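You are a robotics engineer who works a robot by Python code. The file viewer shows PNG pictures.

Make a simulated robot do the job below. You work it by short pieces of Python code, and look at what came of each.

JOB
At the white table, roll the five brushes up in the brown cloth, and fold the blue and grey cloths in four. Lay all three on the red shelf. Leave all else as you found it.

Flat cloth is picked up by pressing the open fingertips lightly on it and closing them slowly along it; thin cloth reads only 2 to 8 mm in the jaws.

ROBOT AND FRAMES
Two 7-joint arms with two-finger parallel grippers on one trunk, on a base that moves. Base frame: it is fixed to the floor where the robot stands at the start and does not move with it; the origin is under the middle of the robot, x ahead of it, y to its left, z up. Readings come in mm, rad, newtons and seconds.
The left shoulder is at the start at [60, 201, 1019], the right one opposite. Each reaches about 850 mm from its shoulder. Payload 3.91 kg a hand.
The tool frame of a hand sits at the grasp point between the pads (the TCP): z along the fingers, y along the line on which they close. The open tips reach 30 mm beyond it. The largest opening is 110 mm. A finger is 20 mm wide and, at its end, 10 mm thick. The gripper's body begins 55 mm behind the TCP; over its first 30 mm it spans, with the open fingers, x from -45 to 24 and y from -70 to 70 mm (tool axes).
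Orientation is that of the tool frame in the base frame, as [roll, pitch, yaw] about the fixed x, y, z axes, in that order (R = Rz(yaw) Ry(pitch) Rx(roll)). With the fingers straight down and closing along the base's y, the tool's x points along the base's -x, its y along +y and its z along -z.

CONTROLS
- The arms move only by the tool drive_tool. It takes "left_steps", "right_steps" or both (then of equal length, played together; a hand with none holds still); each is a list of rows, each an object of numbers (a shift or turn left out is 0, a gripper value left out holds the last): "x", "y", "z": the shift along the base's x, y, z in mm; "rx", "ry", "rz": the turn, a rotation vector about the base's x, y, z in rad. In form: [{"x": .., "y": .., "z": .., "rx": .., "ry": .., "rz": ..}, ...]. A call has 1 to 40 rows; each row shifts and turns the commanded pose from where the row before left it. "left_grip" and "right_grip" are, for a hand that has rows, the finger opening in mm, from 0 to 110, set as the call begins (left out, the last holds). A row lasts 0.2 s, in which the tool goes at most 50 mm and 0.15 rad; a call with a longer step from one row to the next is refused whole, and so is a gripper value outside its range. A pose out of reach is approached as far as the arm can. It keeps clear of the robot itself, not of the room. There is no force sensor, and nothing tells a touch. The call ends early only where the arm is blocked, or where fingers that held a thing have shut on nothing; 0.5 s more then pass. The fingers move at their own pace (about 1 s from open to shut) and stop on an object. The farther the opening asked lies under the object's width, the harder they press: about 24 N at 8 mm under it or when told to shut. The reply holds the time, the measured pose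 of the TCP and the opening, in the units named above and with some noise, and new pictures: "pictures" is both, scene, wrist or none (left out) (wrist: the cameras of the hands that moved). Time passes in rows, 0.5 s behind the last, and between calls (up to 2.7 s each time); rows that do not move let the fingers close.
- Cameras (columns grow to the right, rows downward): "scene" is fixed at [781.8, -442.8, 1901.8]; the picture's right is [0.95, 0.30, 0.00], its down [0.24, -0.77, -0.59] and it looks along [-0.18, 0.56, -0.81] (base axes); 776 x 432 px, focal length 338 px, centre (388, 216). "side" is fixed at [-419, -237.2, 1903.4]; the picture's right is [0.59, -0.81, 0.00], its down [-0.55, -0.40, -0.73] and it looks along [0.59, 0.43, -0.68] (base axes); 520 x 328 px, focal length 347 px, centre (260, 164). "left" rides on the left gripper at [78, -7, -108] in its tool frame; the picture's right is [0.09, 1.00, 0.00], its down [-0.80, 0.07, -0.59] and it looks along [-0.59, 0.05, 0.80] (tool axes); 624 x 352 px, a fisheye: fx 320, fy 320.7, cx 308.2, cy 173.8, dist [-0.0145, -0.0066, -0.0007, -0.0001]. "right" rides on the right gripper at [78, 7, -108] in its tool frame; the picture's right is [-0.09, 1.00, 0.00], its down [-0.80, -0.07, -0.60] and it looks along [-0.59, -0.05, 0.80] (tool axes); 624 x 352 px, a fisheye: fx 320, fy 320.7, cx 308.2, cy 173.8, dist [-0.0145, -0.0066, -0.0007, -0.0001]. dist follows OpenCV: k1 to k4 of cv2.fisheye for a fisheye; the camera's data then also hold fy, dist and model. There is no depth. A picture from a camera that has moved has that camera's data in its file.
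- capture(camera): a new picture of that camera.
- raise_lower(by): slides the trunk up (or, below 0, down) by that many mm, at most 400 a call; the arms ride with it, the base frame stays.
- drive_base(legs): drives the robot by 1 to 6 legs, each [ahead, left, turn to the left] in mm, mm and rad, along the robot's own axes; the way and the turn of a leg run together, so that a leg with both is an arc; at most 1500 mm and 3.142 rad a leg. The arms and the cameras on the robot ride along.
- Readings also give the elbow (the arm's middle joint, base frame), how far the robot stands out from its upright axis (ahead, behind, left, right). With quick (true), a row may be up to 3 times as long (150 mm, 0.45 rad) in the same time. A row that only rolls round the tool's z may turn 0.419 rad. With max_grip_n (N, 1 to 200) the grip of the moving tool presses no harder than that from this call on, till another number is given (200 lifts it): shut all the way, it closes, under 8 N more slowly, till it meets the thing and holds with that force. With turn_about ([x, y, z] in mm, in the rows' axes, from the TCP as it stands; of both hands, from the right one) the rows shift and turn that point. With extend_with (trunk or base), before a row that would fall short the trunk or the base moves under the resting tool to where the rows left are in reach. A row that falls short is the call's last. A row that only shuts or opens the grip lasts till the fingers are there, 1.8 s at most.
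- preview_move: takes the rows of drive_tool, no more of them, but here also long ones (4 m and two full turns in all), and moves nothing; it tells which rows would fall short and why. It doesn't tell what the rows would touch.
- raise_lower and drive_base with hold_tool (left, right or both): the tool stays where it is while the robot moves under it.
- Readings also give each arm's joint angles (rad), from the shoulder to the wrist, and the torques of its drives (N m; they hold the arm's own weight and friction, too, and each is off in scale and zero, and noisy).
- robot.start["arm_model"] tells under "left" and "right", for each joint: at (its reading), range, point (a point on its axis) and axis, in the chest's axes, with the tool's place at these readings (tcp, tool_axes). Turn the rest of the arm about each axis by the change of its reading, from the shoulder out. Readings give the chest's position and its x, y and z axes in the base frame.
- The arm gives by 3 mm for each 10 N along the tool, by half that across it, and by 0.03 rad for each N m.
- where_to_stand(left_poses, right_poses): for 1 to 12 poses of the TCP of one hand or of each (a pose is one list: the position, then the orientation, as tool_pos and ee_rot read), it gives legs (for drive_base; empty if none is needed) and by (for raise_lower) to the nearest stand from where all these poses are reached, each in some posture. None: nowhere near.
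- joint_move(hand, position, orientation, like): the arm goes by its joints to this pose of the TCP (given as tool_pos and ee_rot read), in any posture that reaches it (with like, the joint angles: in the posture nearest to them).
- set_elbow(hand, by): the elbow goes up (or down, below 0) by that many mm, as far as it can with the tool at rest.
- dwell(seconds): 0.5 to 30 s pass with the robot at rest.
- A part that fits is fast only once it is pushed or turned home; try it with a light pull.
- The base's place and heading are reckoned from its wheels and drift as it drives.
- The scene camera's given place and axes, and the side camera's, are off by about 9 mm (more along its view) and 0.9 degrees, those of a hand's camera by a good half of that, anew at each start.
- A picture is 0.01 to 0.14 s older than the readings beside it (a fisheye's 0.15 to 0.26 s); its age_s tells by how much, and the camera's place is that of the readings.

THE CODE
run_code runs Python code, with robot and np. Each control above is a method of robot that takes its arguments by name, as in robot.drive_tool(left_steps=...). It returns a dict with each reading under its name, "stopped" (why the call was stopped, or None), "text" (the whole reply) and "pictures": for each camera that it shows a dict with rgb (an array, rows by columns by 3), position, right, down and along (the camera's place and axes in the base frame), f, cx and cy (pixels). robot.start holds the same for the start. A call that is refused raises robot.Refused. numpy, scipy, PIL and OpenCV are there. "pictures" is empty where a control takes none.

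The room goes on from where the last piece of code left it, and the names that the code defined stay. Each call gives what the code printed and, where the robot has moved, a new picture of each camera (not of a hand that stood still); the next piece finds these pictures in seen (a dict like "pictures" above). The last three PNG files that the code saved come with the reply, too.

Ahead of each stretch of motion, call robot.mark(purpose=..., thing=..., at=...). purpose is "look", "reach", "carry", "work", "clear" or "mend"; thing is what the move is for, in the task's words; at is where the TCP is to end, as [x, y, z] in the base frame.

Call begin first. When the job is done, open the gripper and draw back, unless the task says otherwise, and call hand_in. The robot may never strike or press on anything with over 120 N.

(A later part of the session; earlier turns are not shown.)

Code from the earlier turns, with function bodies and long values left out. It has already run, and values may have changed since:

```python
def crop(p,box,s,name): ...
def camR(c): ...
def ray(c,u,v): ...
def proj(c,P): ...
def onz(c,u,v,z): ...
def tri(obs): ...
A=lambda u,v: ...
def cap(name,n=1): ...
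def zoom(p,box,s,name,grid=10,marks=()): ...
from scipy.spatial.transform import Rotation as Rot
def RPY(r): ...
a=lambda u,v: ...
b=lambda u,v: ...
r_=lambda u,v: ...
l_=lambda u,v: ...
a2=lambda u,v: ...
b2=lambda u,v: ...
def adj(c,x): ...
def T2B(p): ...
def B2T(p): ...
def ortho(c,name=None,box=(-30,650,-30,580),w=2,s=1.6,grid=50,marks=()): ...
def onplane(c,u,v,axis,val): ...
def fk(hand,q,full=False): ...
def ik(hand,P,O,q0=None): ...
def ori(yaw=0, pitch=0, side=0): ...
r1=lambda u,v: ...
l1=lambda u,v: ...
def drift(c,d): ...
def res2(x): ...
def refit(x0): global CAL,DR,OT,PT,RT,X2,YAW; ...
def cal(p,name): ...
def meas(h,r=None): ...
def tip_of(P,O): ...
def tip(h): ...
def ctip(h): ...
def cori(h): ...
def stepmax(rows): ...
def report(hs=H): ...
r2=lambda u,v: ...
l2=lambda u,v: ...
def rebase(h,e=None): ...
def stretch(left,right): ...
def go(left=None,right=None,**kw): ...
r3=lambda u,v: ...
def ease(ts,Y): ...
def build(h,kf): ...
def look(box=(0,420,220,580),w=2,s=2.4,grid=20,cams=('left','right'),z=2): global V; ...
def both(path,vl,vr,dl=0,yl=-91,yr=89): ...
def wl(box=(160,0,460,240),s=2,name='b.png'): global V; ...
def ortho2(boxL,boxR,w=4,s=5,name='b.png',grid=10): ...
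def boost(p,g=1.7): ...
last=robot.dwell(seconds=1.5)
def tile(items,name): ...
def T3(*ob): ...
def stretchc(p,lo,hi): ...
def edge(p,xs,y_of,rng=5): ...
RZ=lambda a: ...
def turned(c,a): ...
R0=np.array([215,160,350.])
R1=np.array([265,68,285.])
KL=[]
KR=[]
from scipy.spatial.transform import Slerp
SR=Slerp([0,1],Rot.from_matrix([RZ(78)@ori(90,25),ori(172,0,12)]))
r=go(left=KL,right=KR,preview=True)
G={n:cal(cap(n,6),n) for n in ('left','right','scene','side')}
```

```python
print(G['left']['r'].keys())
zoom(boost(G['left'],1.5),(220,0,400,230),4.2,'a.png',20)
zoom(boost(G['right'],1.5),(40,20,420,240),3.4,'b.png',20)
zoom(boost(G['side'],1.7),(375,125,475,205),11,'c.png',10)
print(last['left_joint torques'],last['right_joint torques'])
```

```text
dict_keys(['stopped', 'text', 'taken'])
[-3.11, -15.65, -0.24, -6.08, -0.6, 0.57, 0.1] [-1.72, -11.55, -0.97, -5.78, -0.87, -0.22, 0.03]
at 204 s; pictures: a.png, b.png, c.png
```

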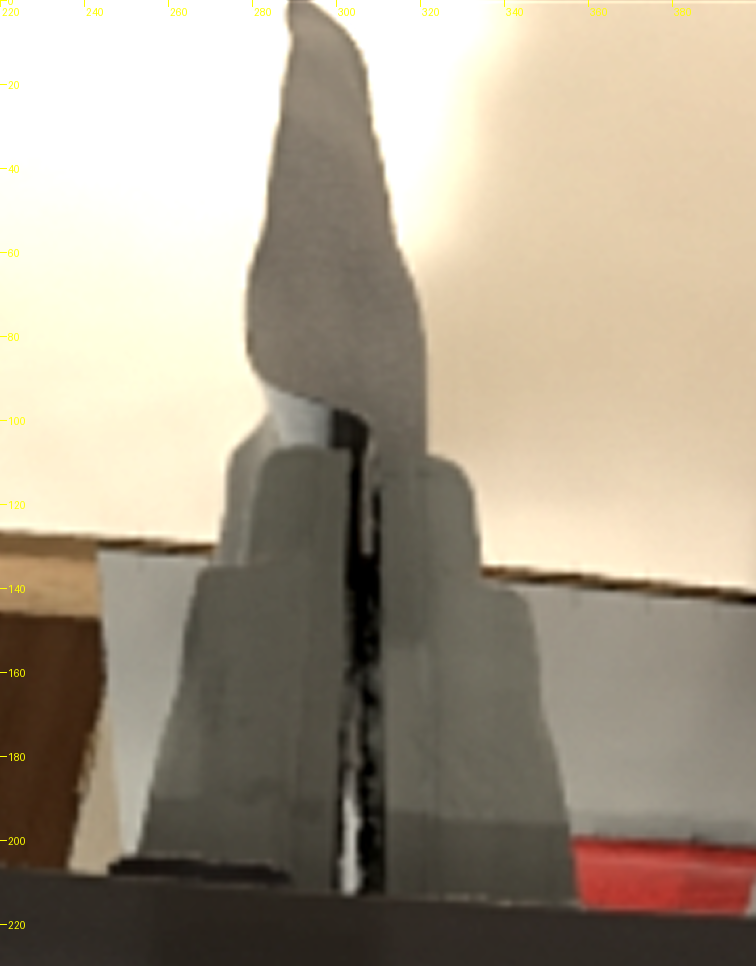

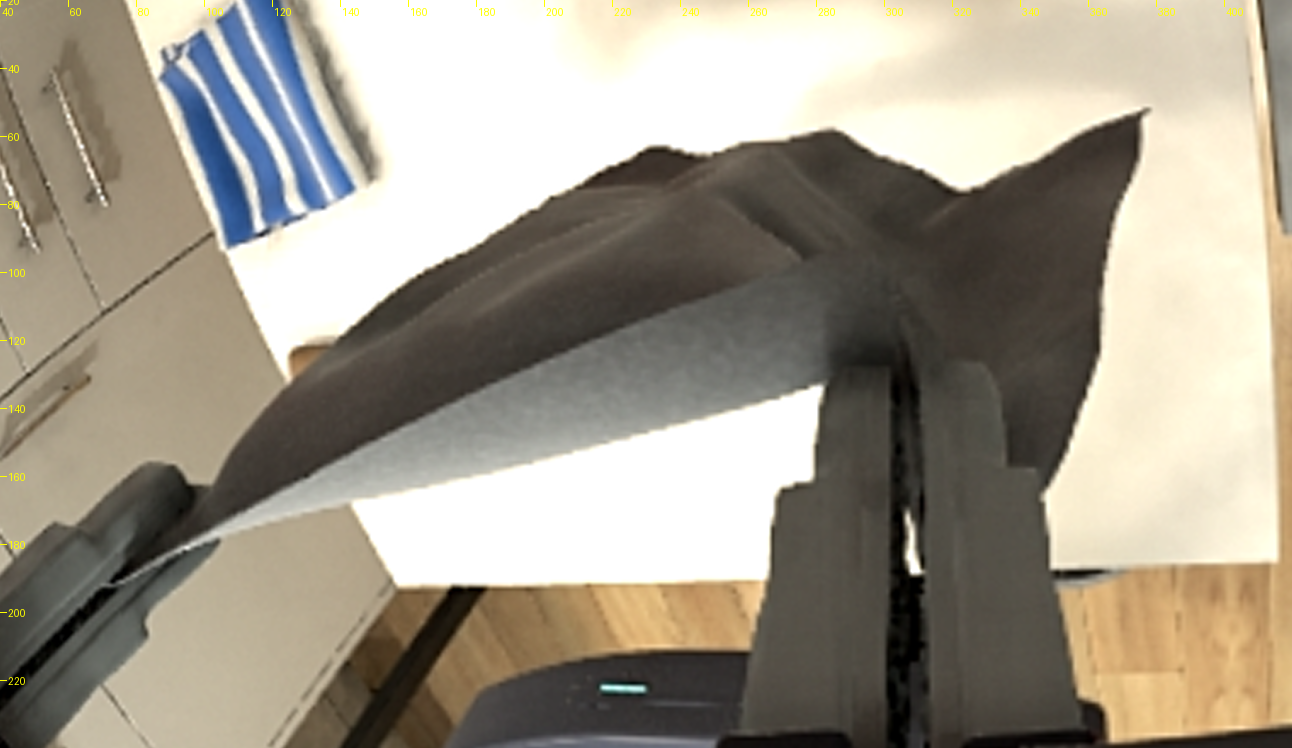

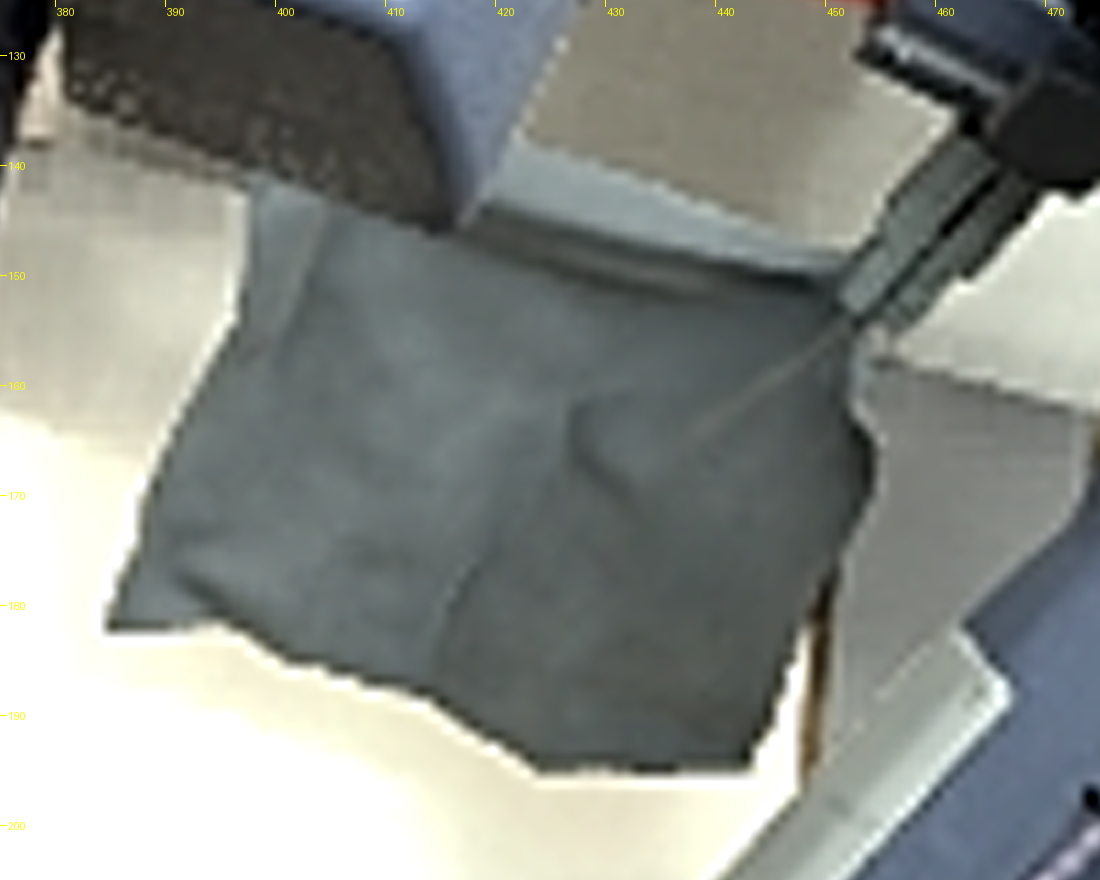

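```python
T3(('right',377,52),('side',443.5,195))
T3(('right',231,63),('side',384.5,182))
T3(('left',290,1),('side',384.5,182))
T3(('right',322,76),('side',424,195))
T3(('right',285,58),('side',413,188))
T3(('right',363,120),('side',454.5,167))
T3(('left',280,80),('side',396.5,153))
print(np.round(onplane(G['right'],282,133,2,283)))
zoom(boost(G['scene'],1.7),(370,260,430,385),8,'a.png',10)
```

```text
(('right', 377, 52), ('side', 443.5, 195)) [251.7  38.3  89.3] [0.2, 0.2]
(('right', 231, 63), ('side', 384.5, 182)) [259.41 242.21  48.77] [15.1, 15.1]
(('left', 290, 1), ('side', 384.5, 182)) [240.84 251.97  79.24] [4.1, 4.1]
(('right', 322, 76), ('side', 424, 195)) [228.88 103.9   81.41] [0.5, 0.5]
(('right', 285, 58), ('side', 413, 188)) [255.31 145.    75.06] [2.2, 2.2]
(('right', 363, 120), ('side', 454.5, 167)) [250.15  47.39 234.73] [2.0, 2.0]
(('left', 280, 80), ('side', 396.5, 153)) [246.42 246.39 233.7 ] [2.6, 2.6]
[272.  81. 283.]
at 204 s; pictures: a.png
```

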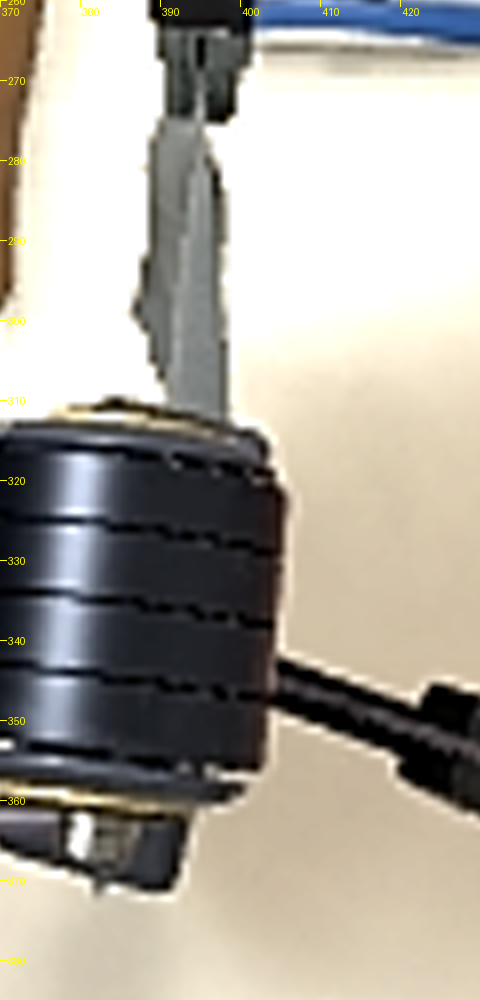

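```python
def two(path,vl=238,vr=56,yr=165):
    KL=[(n,[u,vl,w],ori(-90,p,sl)) for n,u,w,p,sl,sr in path]
    KR=[(n,[u,vr,w],ori(yr,p,sr)) for n,u,w,p,sl,sr in path]
    return KL,KR
P1=[(5,318,232,18,-12,10),(2,322,218,18,-12,10)]
P2=[(3,290,196,18,-12,10),(4,225,142,15,-12,10),(4,168,98,8,-12,10)]
P3=[(3,200,80,0,-14,5),(3,235,48,-10,-16,0),(3,255,12,-15,-18,0)]
KL,KR=two(P1+P2+P3)
r=go(left=KL,right=KR,preview=True)
```

```text
{'left': (np.float64(22.4), np.float64(0.093)), 'right': (np.float64(22.4), np.float64(0.1))} 27
every row is in reach
at 204 s; pictures: scene, side
```

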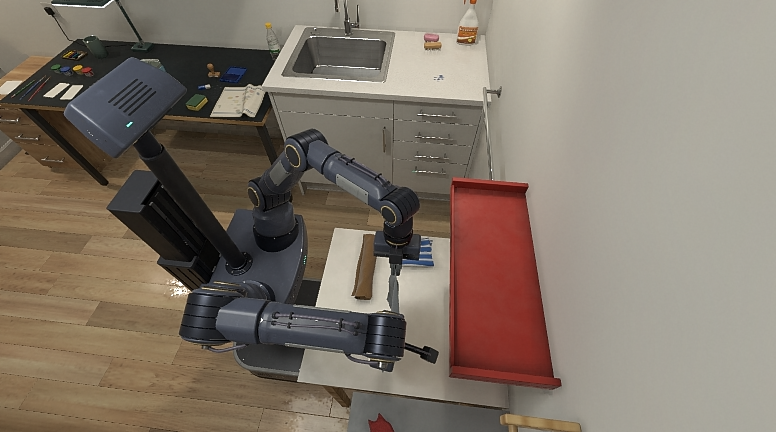

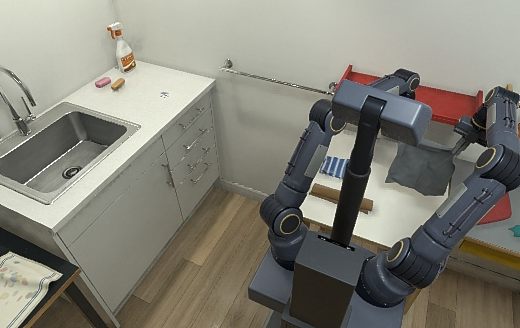

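```python
KL,KR=two(P1+P2)
go(left=KL,right=KR,mark=('work','grey cloth, lay the lower half down'))
G={n:cal(cap(n,4),n) for n in ('left','right','scene','side')}
ortho(G['scene'],'a.png',box=(80,400,-20,320),w=1,s=2.8,grid=20)
ortho(G['right'],'b.png',box=(80,400,-20,320),w=1,s=2.8,grid=20)
ortho(G['left'],'c.png',box=(80,400,-20,320),w=1,s=2.8,grid=20)
print(np.round(last['right_joint angles'],2))
```

```text
t 207.9 stopped None
  left tip [169.09 234.73  97.88] err [ 1.   -3.3  -0.13] rot err [ 0.08 -0.22 -0.13] w 1.8
  right tip [167.42  56.11  97.7 ] err [-0.53 -0.12 -0.33] rot err [ 0.36 -0.01  0.59] w 2.2
[ 0.19  0.27 -0.03  1.94 -0.18  0.77 -3.01]
at 208 s; pictures: scene, right, left, side, a.png, b.png, c.png
```

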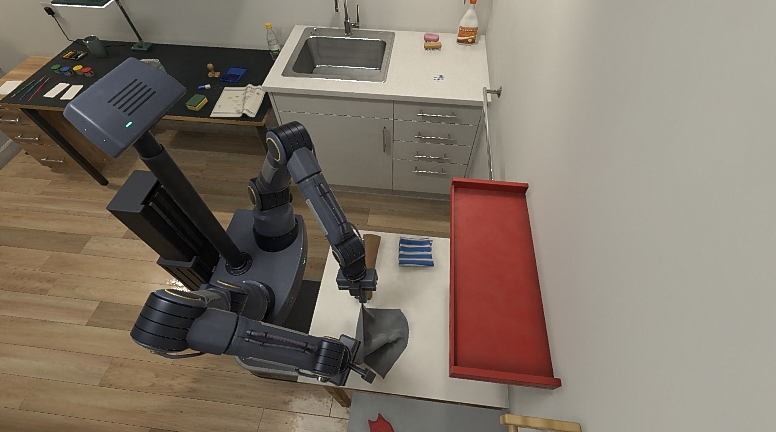

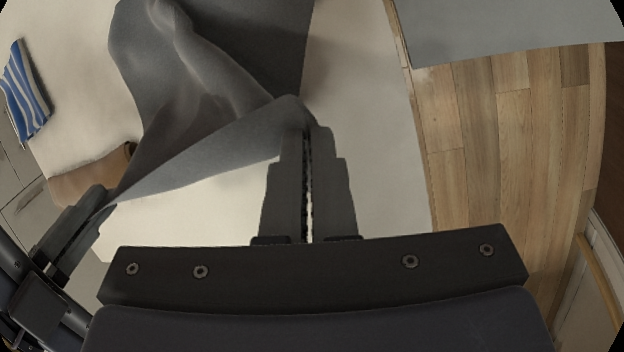

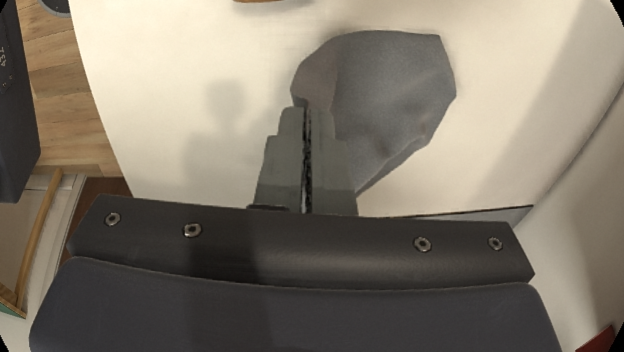

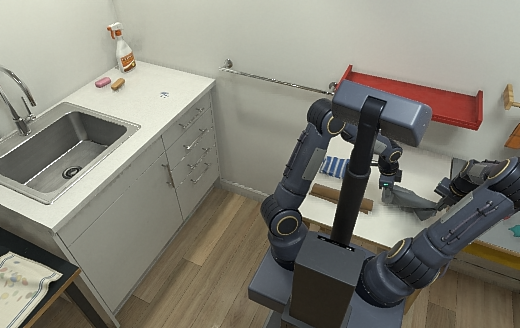

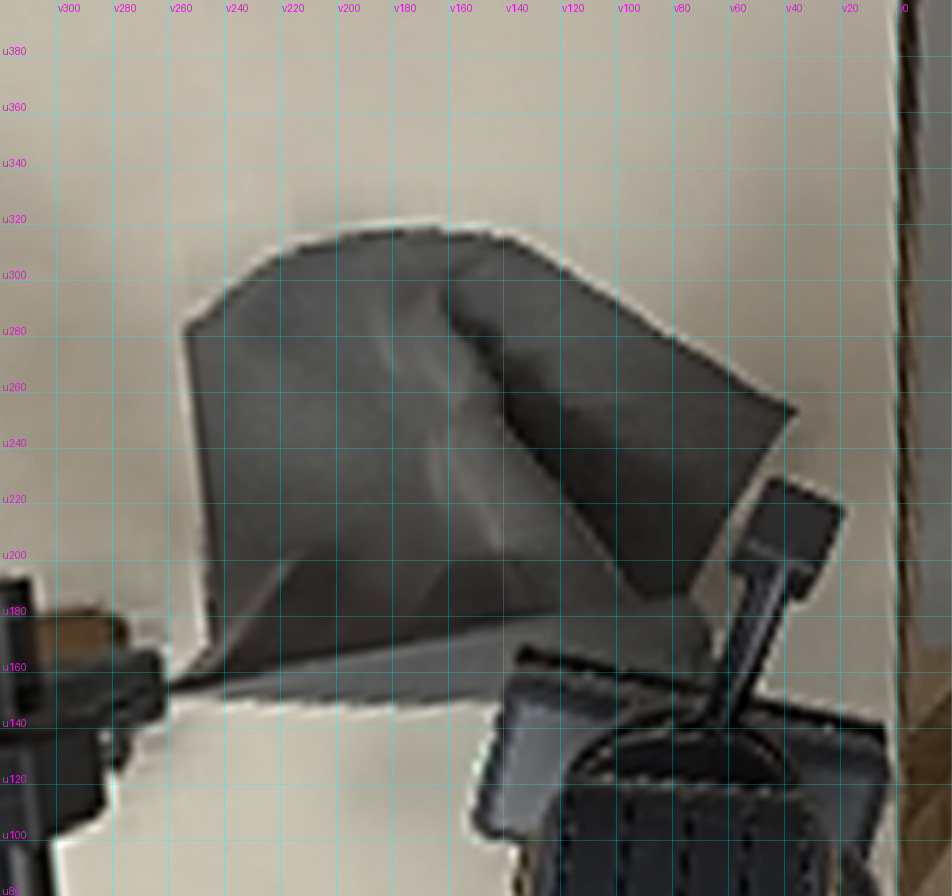

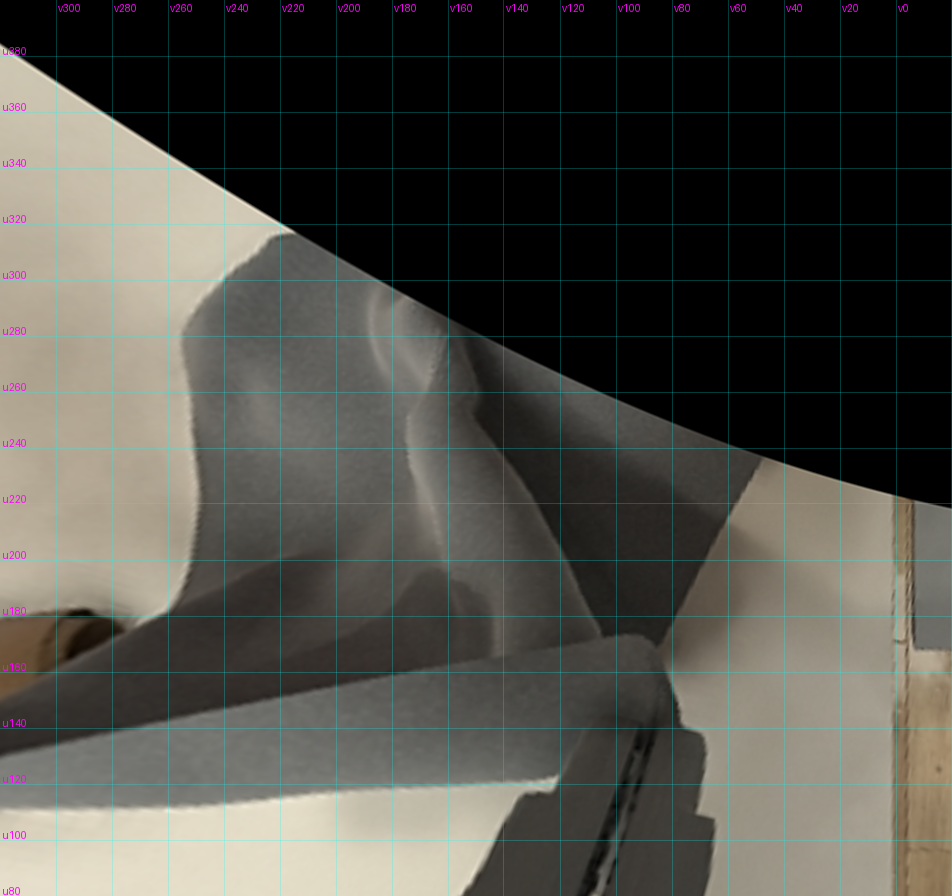

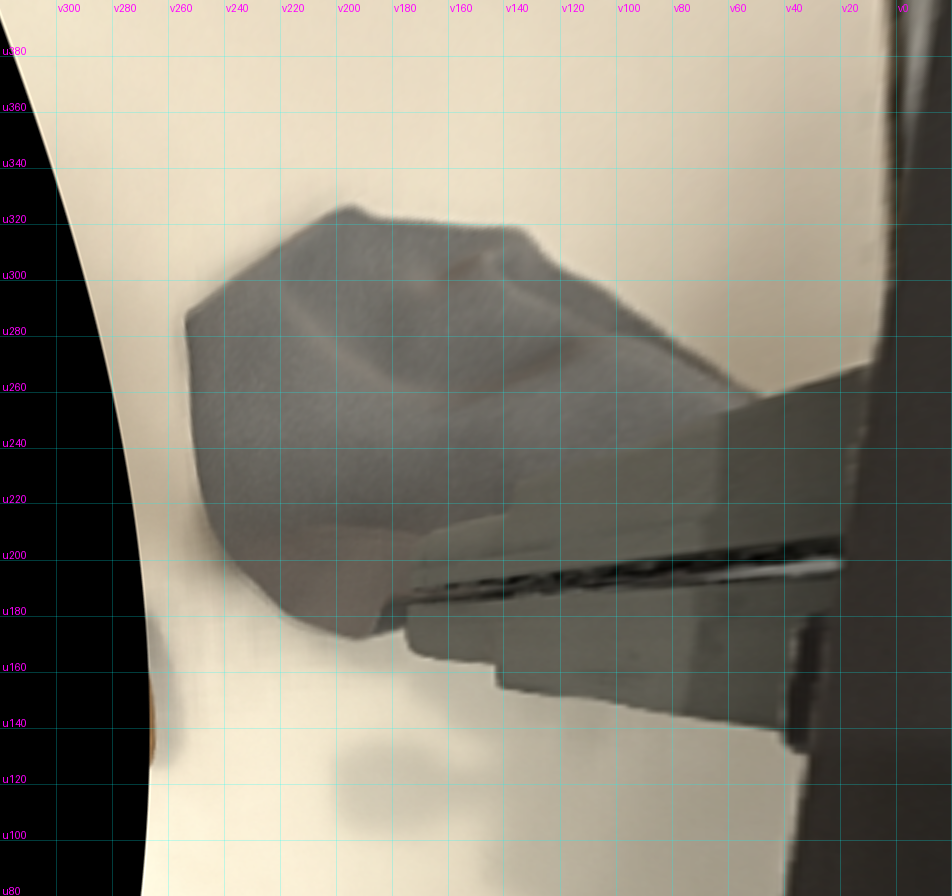

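```python
G={n:cal(cap(n,8),n) for n in ('left','right','scene','side')}
zoom(boost(G['left'],1.4),(270,10,480,220),4.8,'a.png',20)
zoom(boost(G['right'],1.6),(80,0,350,230),4.2,'b.png',20)
tile([(boost(G['scene'],1.9),(350,290,420,390),8),(boost(G['side'],1.9),(370,165,460,230),8)],'c.png')
```

```text
at 208 s; pictures: a.png, b.png, c.png
```

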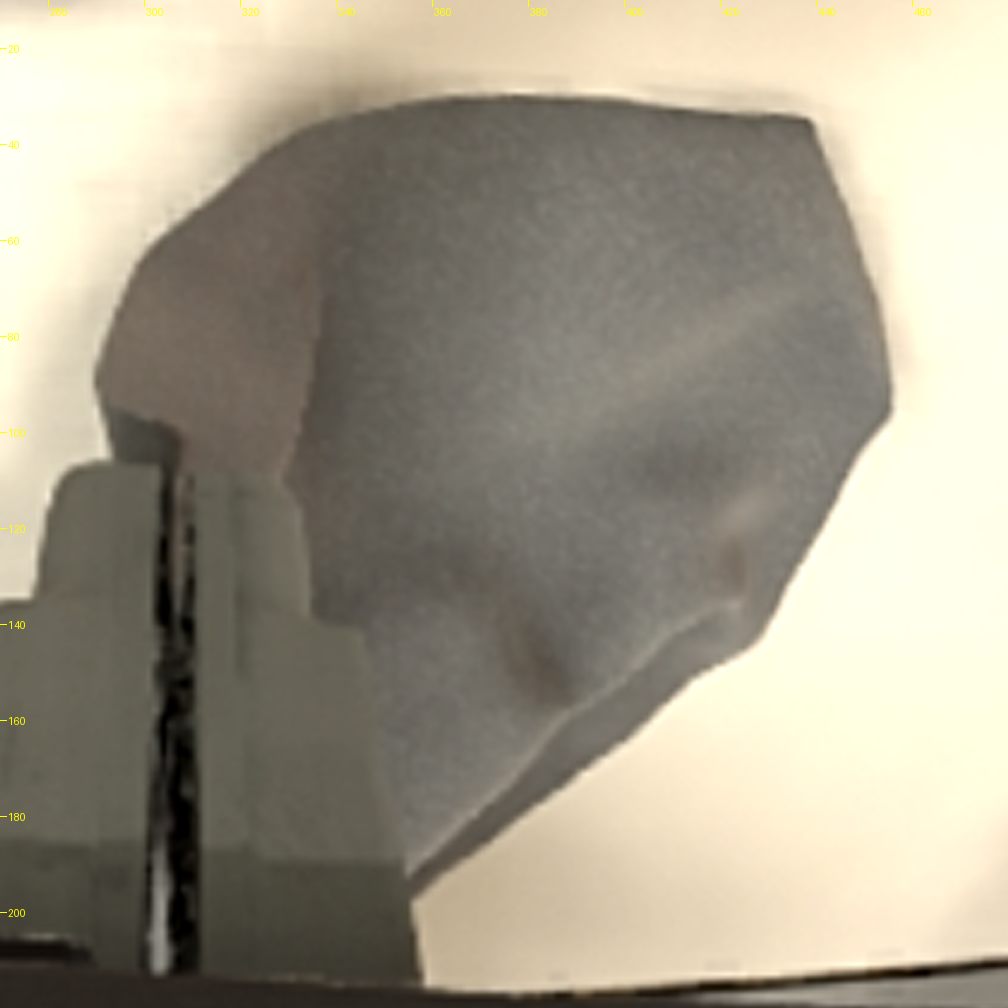

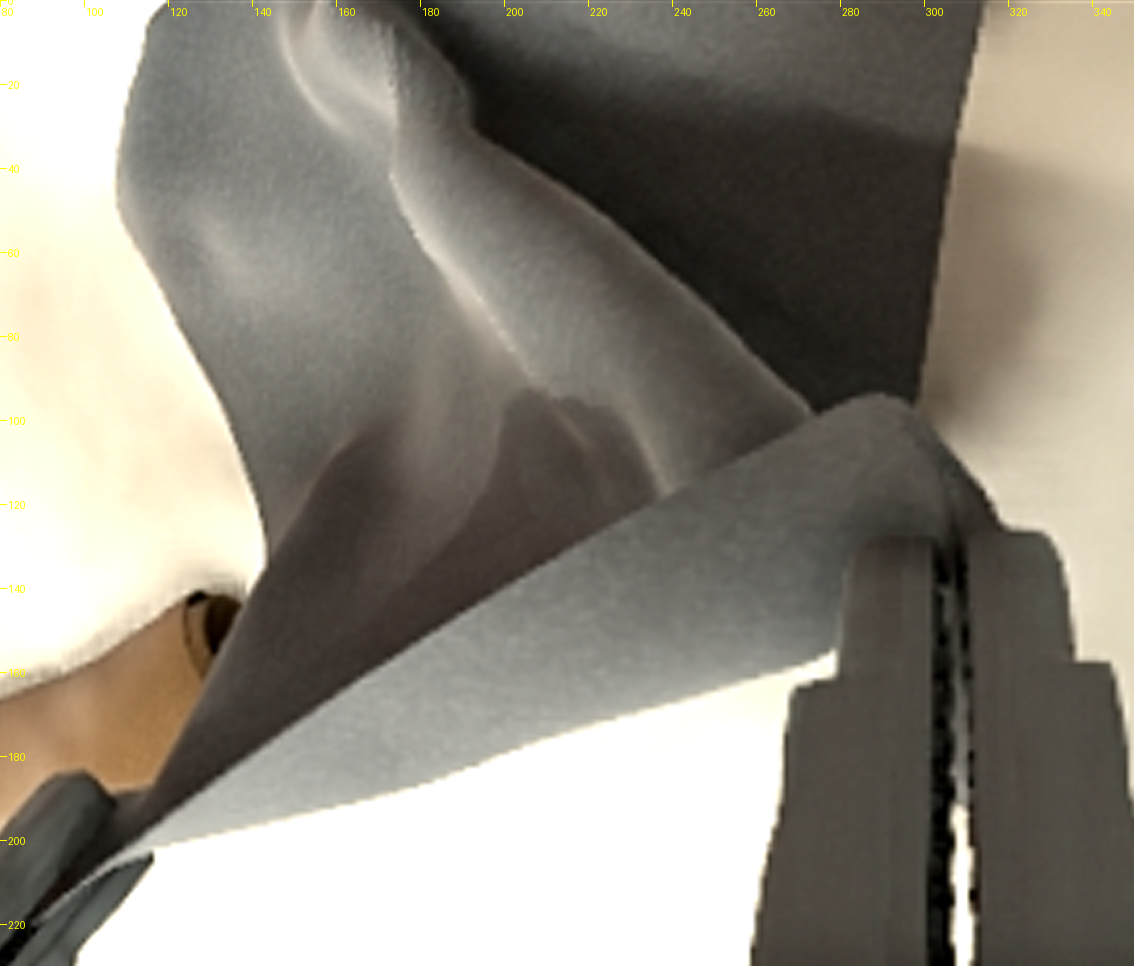

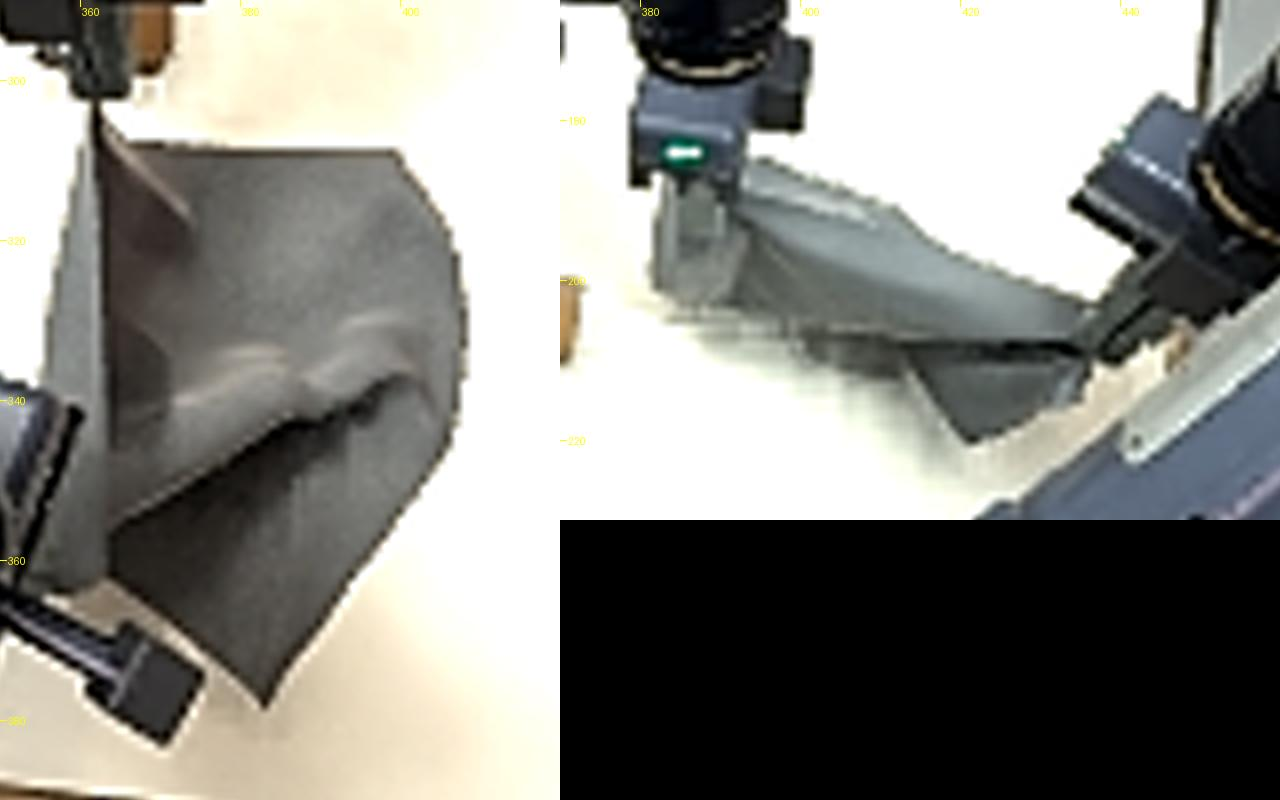

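```python
def dense(pts,n=300):
    pts=np.array(pts,float); d=np.r_[0,np.cumsum(np.linalg.norm(np.diff(pts,axis=0),axis=1))]; s=np.linspace(0,d[-1],n)
    return np.stack([np.interp(s,d,pts[:,i]) for i in (0,1)],1)
def match(n1,pts,n2,curve):
    S=dense(curve); out=[]
    for px in pts:
        res=[]
        for q in S:
            P,e=tri([(G[n1],*px),(G[n2],*q)]); res.append((sum(e),B2T(P),q))
        res.sort(key=lambda r:r[0]); print(px,round(res[0][0],1),np.round(res[0][1]),np.round(res[0][2])); out.append(res[0][1])
    return np.array(out)
E=match('left',[(439,35),(410,31),(380,29.5),(355,31.5),(335,37),(318,50),(299,65),(290,90),(292,96),(305,100)],'right',[(109,50),(120,68),(134,97),(141,118),(144,135),(138,150),(125,172),(113,191),(104,200)])
T3(('left',439,35),('right',108.5,49),('scene',399.5,308.5))
T3(('left',456,95),('right',115,6))
T3(('left',456,95),('scene',408,325))
T3(('left',428,144),('scene',406,345))
T3(('right',173,41),('scene',386,336))
T3(('right',193,31),('scene',387,342))
T3(('side',421.5,220.5),('scene',362,352))
```

```text
(439, 35) 4.4 [281. 254.   2.] [109.  50.]
(410, 31) 0.2 [260. 252.  -1.] [118.  65.]
(380, 29.5) 0.0 [235. 250.  -1.] [129.  86.]
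(355, 31.5) 0.0 [215. 247.   3.] [136. 104.]
(335, 37) 0.0 [199. 244.   9.] [141. 119.]
(318, 50) 0.2 [186. 238.  20.] [144. 134.]
(299, 65) 0.0 [169. 243.  53.] [128. 167.]
(290, 90) 0.0 [162. 244.  80.] [114. 190.]
(292, 96) 0.0 [163. 240.  81.] [115. 188.]
(305, 100) 0.0 [173. 227.  65.] [128. 167.]
(('left', 439, 35), ('right', 108.5, 49), ('scene', 399.5, 308.5)) [282.27 254.15   1.9 ] [1.5, 1.8, 0.3]
(('left', 456, 95), ('right', 115, 6)) [309.74 208.49  17.78] [1.2, 1.2]
(('left', 456, 95), ('scene', 408, 325)) [316.51 201.82   9.03] [2.2, 2.2]
(('left', 428, 144), ('scene', 406, 345)) [314.08 138.5    6.01] [0.6, 0.6]
(('right', 173, 41), ('scene', 386, 336)) [248.68 151.42  32.02] [0.2, 0.2]
(('right', 193, 31), ('scene', 387, 342)) [251.44 137.6   20.73] [2.4, 2.4]
(('side', 421.5, 220.5), ('scene', 362, 352)) [175.58  92.88   2.4 ] [10.5, 10.5]
at 208 s; pictures: none, as the robot has not moved
```

```python
def two(path,vl=236,vr=55):
    KL=[(n,[u,vl,w],ori(-90,pl,sl)) for n,u,w,pl,sl,yr,pr,sr in path]
    KR=[(n,[u,vr,w],ori(yr,pr,sr)) for n,u,w,pl,sl,yr,pr,sr in path]
    return KL,KR
Q1=[(4,125,175,4,-12,163,10,10),(4,72,236,0,-12,160,10,12),(2,68,236,0,-12,160,10,12)]
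Q2=[(3,98,214,-3,-12,160,10,12),(2,142,188,-6,-12,161,9,10),(3,215,120,-12,-12,163,7,6),(3,272,50,-18,-12,165,3,2),(2,296,18,-20,-12,165,0,0),(2,310,13,-20,-12,165,0,0)]
KL,KR=two(Q1+Q2)
r=go(left=KL,right=KR,preview=True)
```

```text
{'left': (np.float64(35.8), np.float64(0.038)), 'right': (np.float64(35.0), np.float64(0.039))} 25
every row is in reach
at 208 s; pictures: scene, side
```

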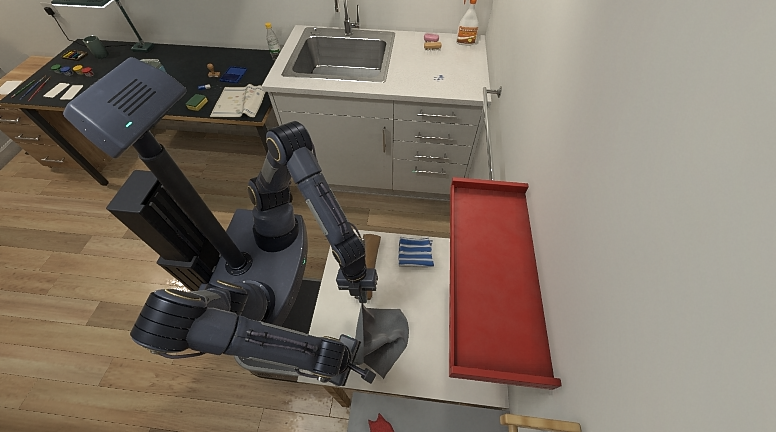

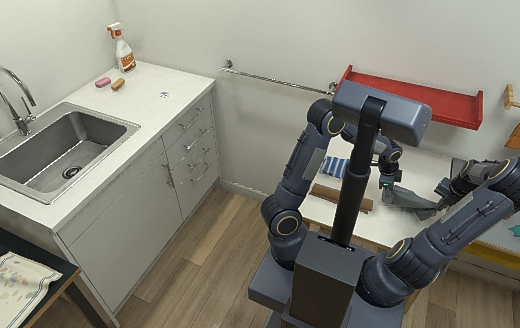

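```python
KL,KR=two(Q1)
go(left=KL,right=KR,mark=('mend','grey cloth, lift it to undo the tucked corner'))
G={n:cal(cap(n,3),n) for n in ('left','right','scene','side')}
zoom(boost(G['left'],1.4),(200,0,420,220),4.2,'a.png',20)
zoom(boost(G['right'],1.6),(60,0,420,230),3.2,'b.png',20)
tile([(boost(G['scene'],1.9),(290,260,380,380),6),(boost(G['side'],1.9),(350,155,470,240),6)],'c.png')
```

```text
t 210.7 stopped None
  left tip [ 68.54 233.27 235.89] err [ 0.41 -2.68 -0.12] rot err [-0.09 -0.2   0.21] w 1.8
  right tip [ 68.26  55.36 236.4 ] err [ 0.31 -0.03  0.33] rot err [0.7  0.01 0.43] w 2.4
at 212 s; pictures: scene, right, left, side, a.png, b.png, c.png
```

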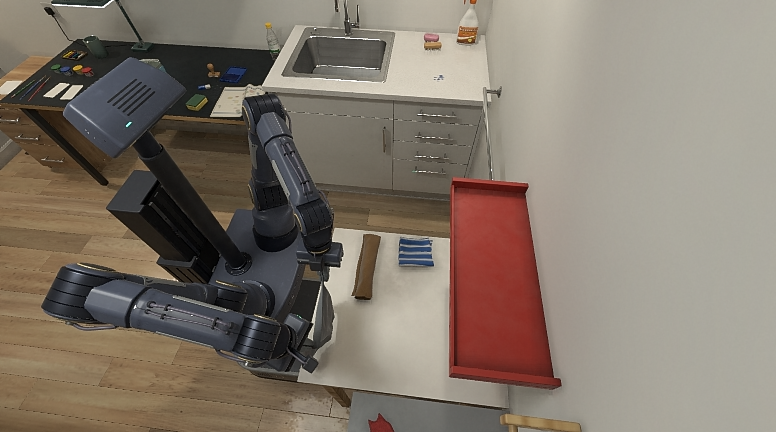

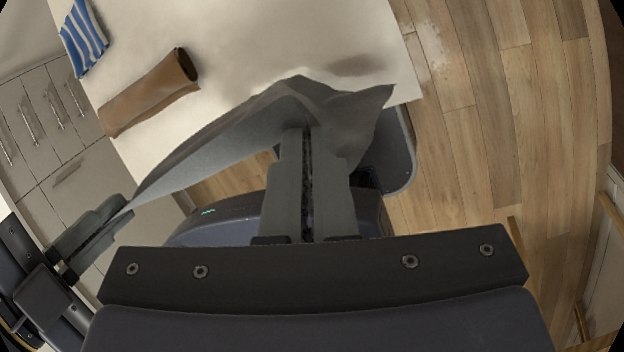

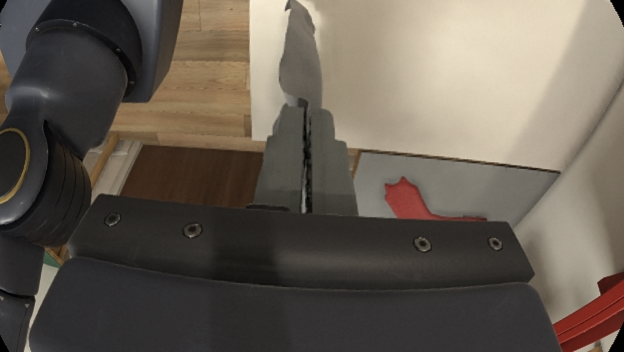

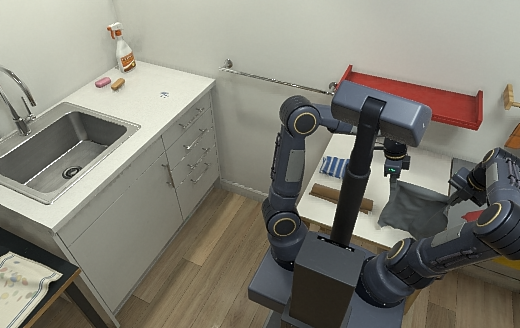

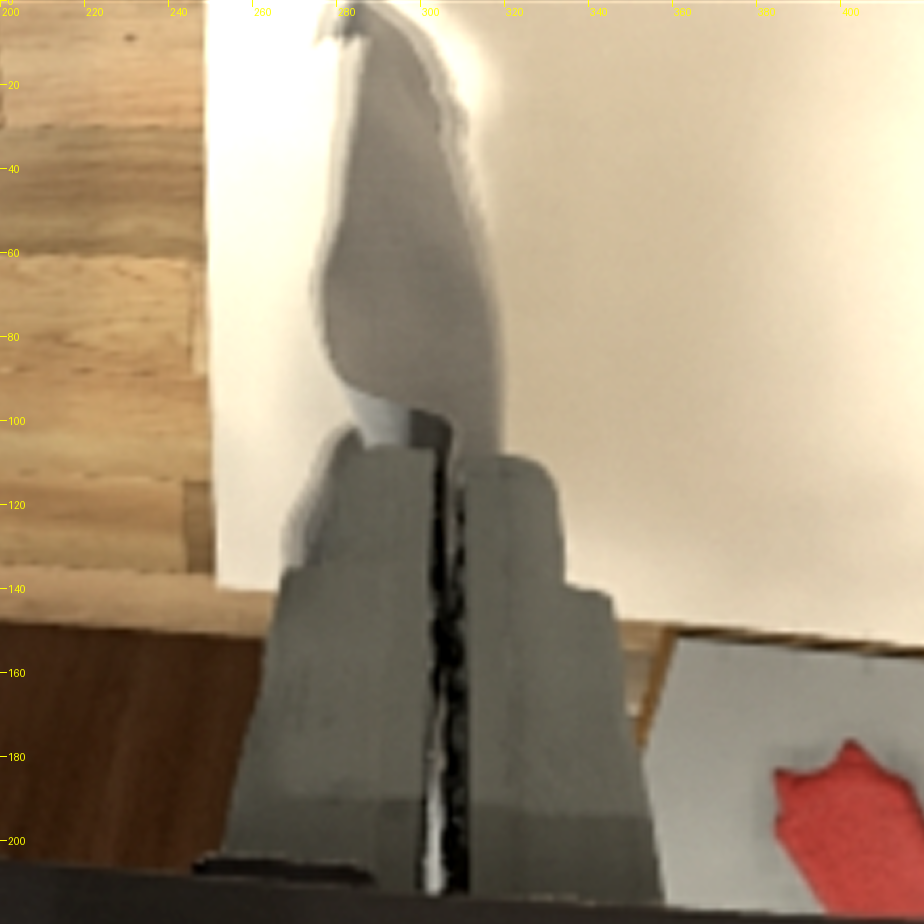

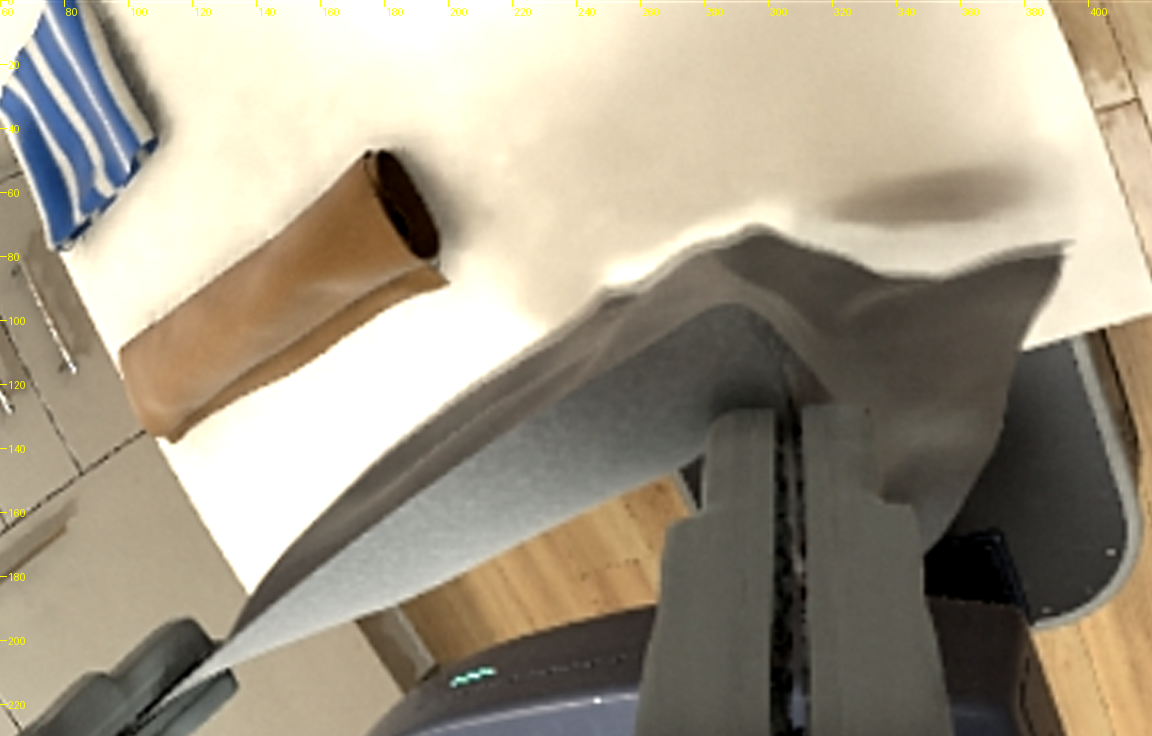

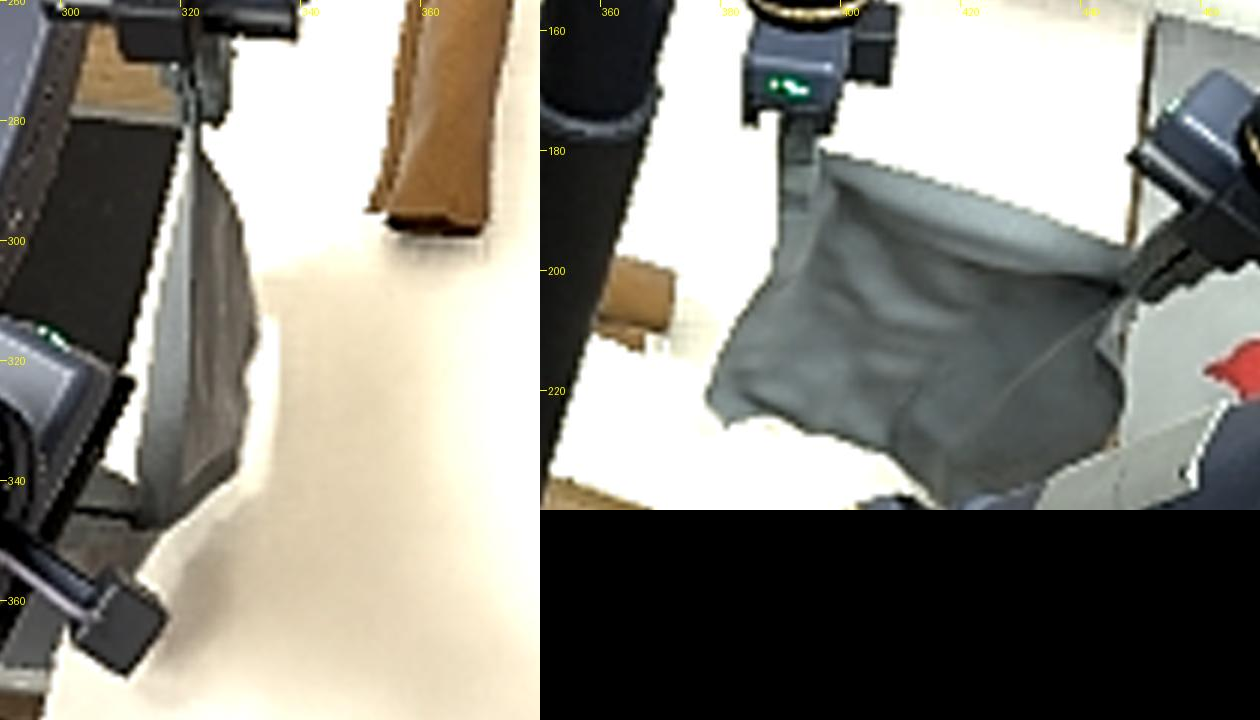

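```python
KL,KR=two(Q2)
go(left=KL,right=KR,mark=('work','grey cloth, lay it flat'))
G={n:cal(cap(n,4),n) for n in ('left','right','scene','side')}
ortho(G['scene'],'a.png',box=(40,380,-20,320),w=1,s=2.8,grid=20)
ortho(boost(G['right'],1.3),'b.png',box=(40,380,-20,320),w=1,s=2.8,grid=20)
ortho(boost(G['left'],1.3),'c.png',box=(40,380,-20,320),w=1,s=2.8,grid=20)
print(np.round(last['right_joint angles'],2))
```

```text
t 215.9 stopped None
  left tip [309.21 234.22  12.22] err [-0.84 -1.86 -0.75] rot err [ 0.2  -0.08  0.07] w 1.8
  right tip [310.35  54.87  12.73] err [ 0.28 -0.38 -0.27] rot err [ 0.48 -0.13  0.26] w 2.2
[ 0.1   0.83 -0.04  1.33 -0.38  0.96 -2.8 ]
at 216 s; pictures: scene, right, left, side, a.png, b.png, c.png
```

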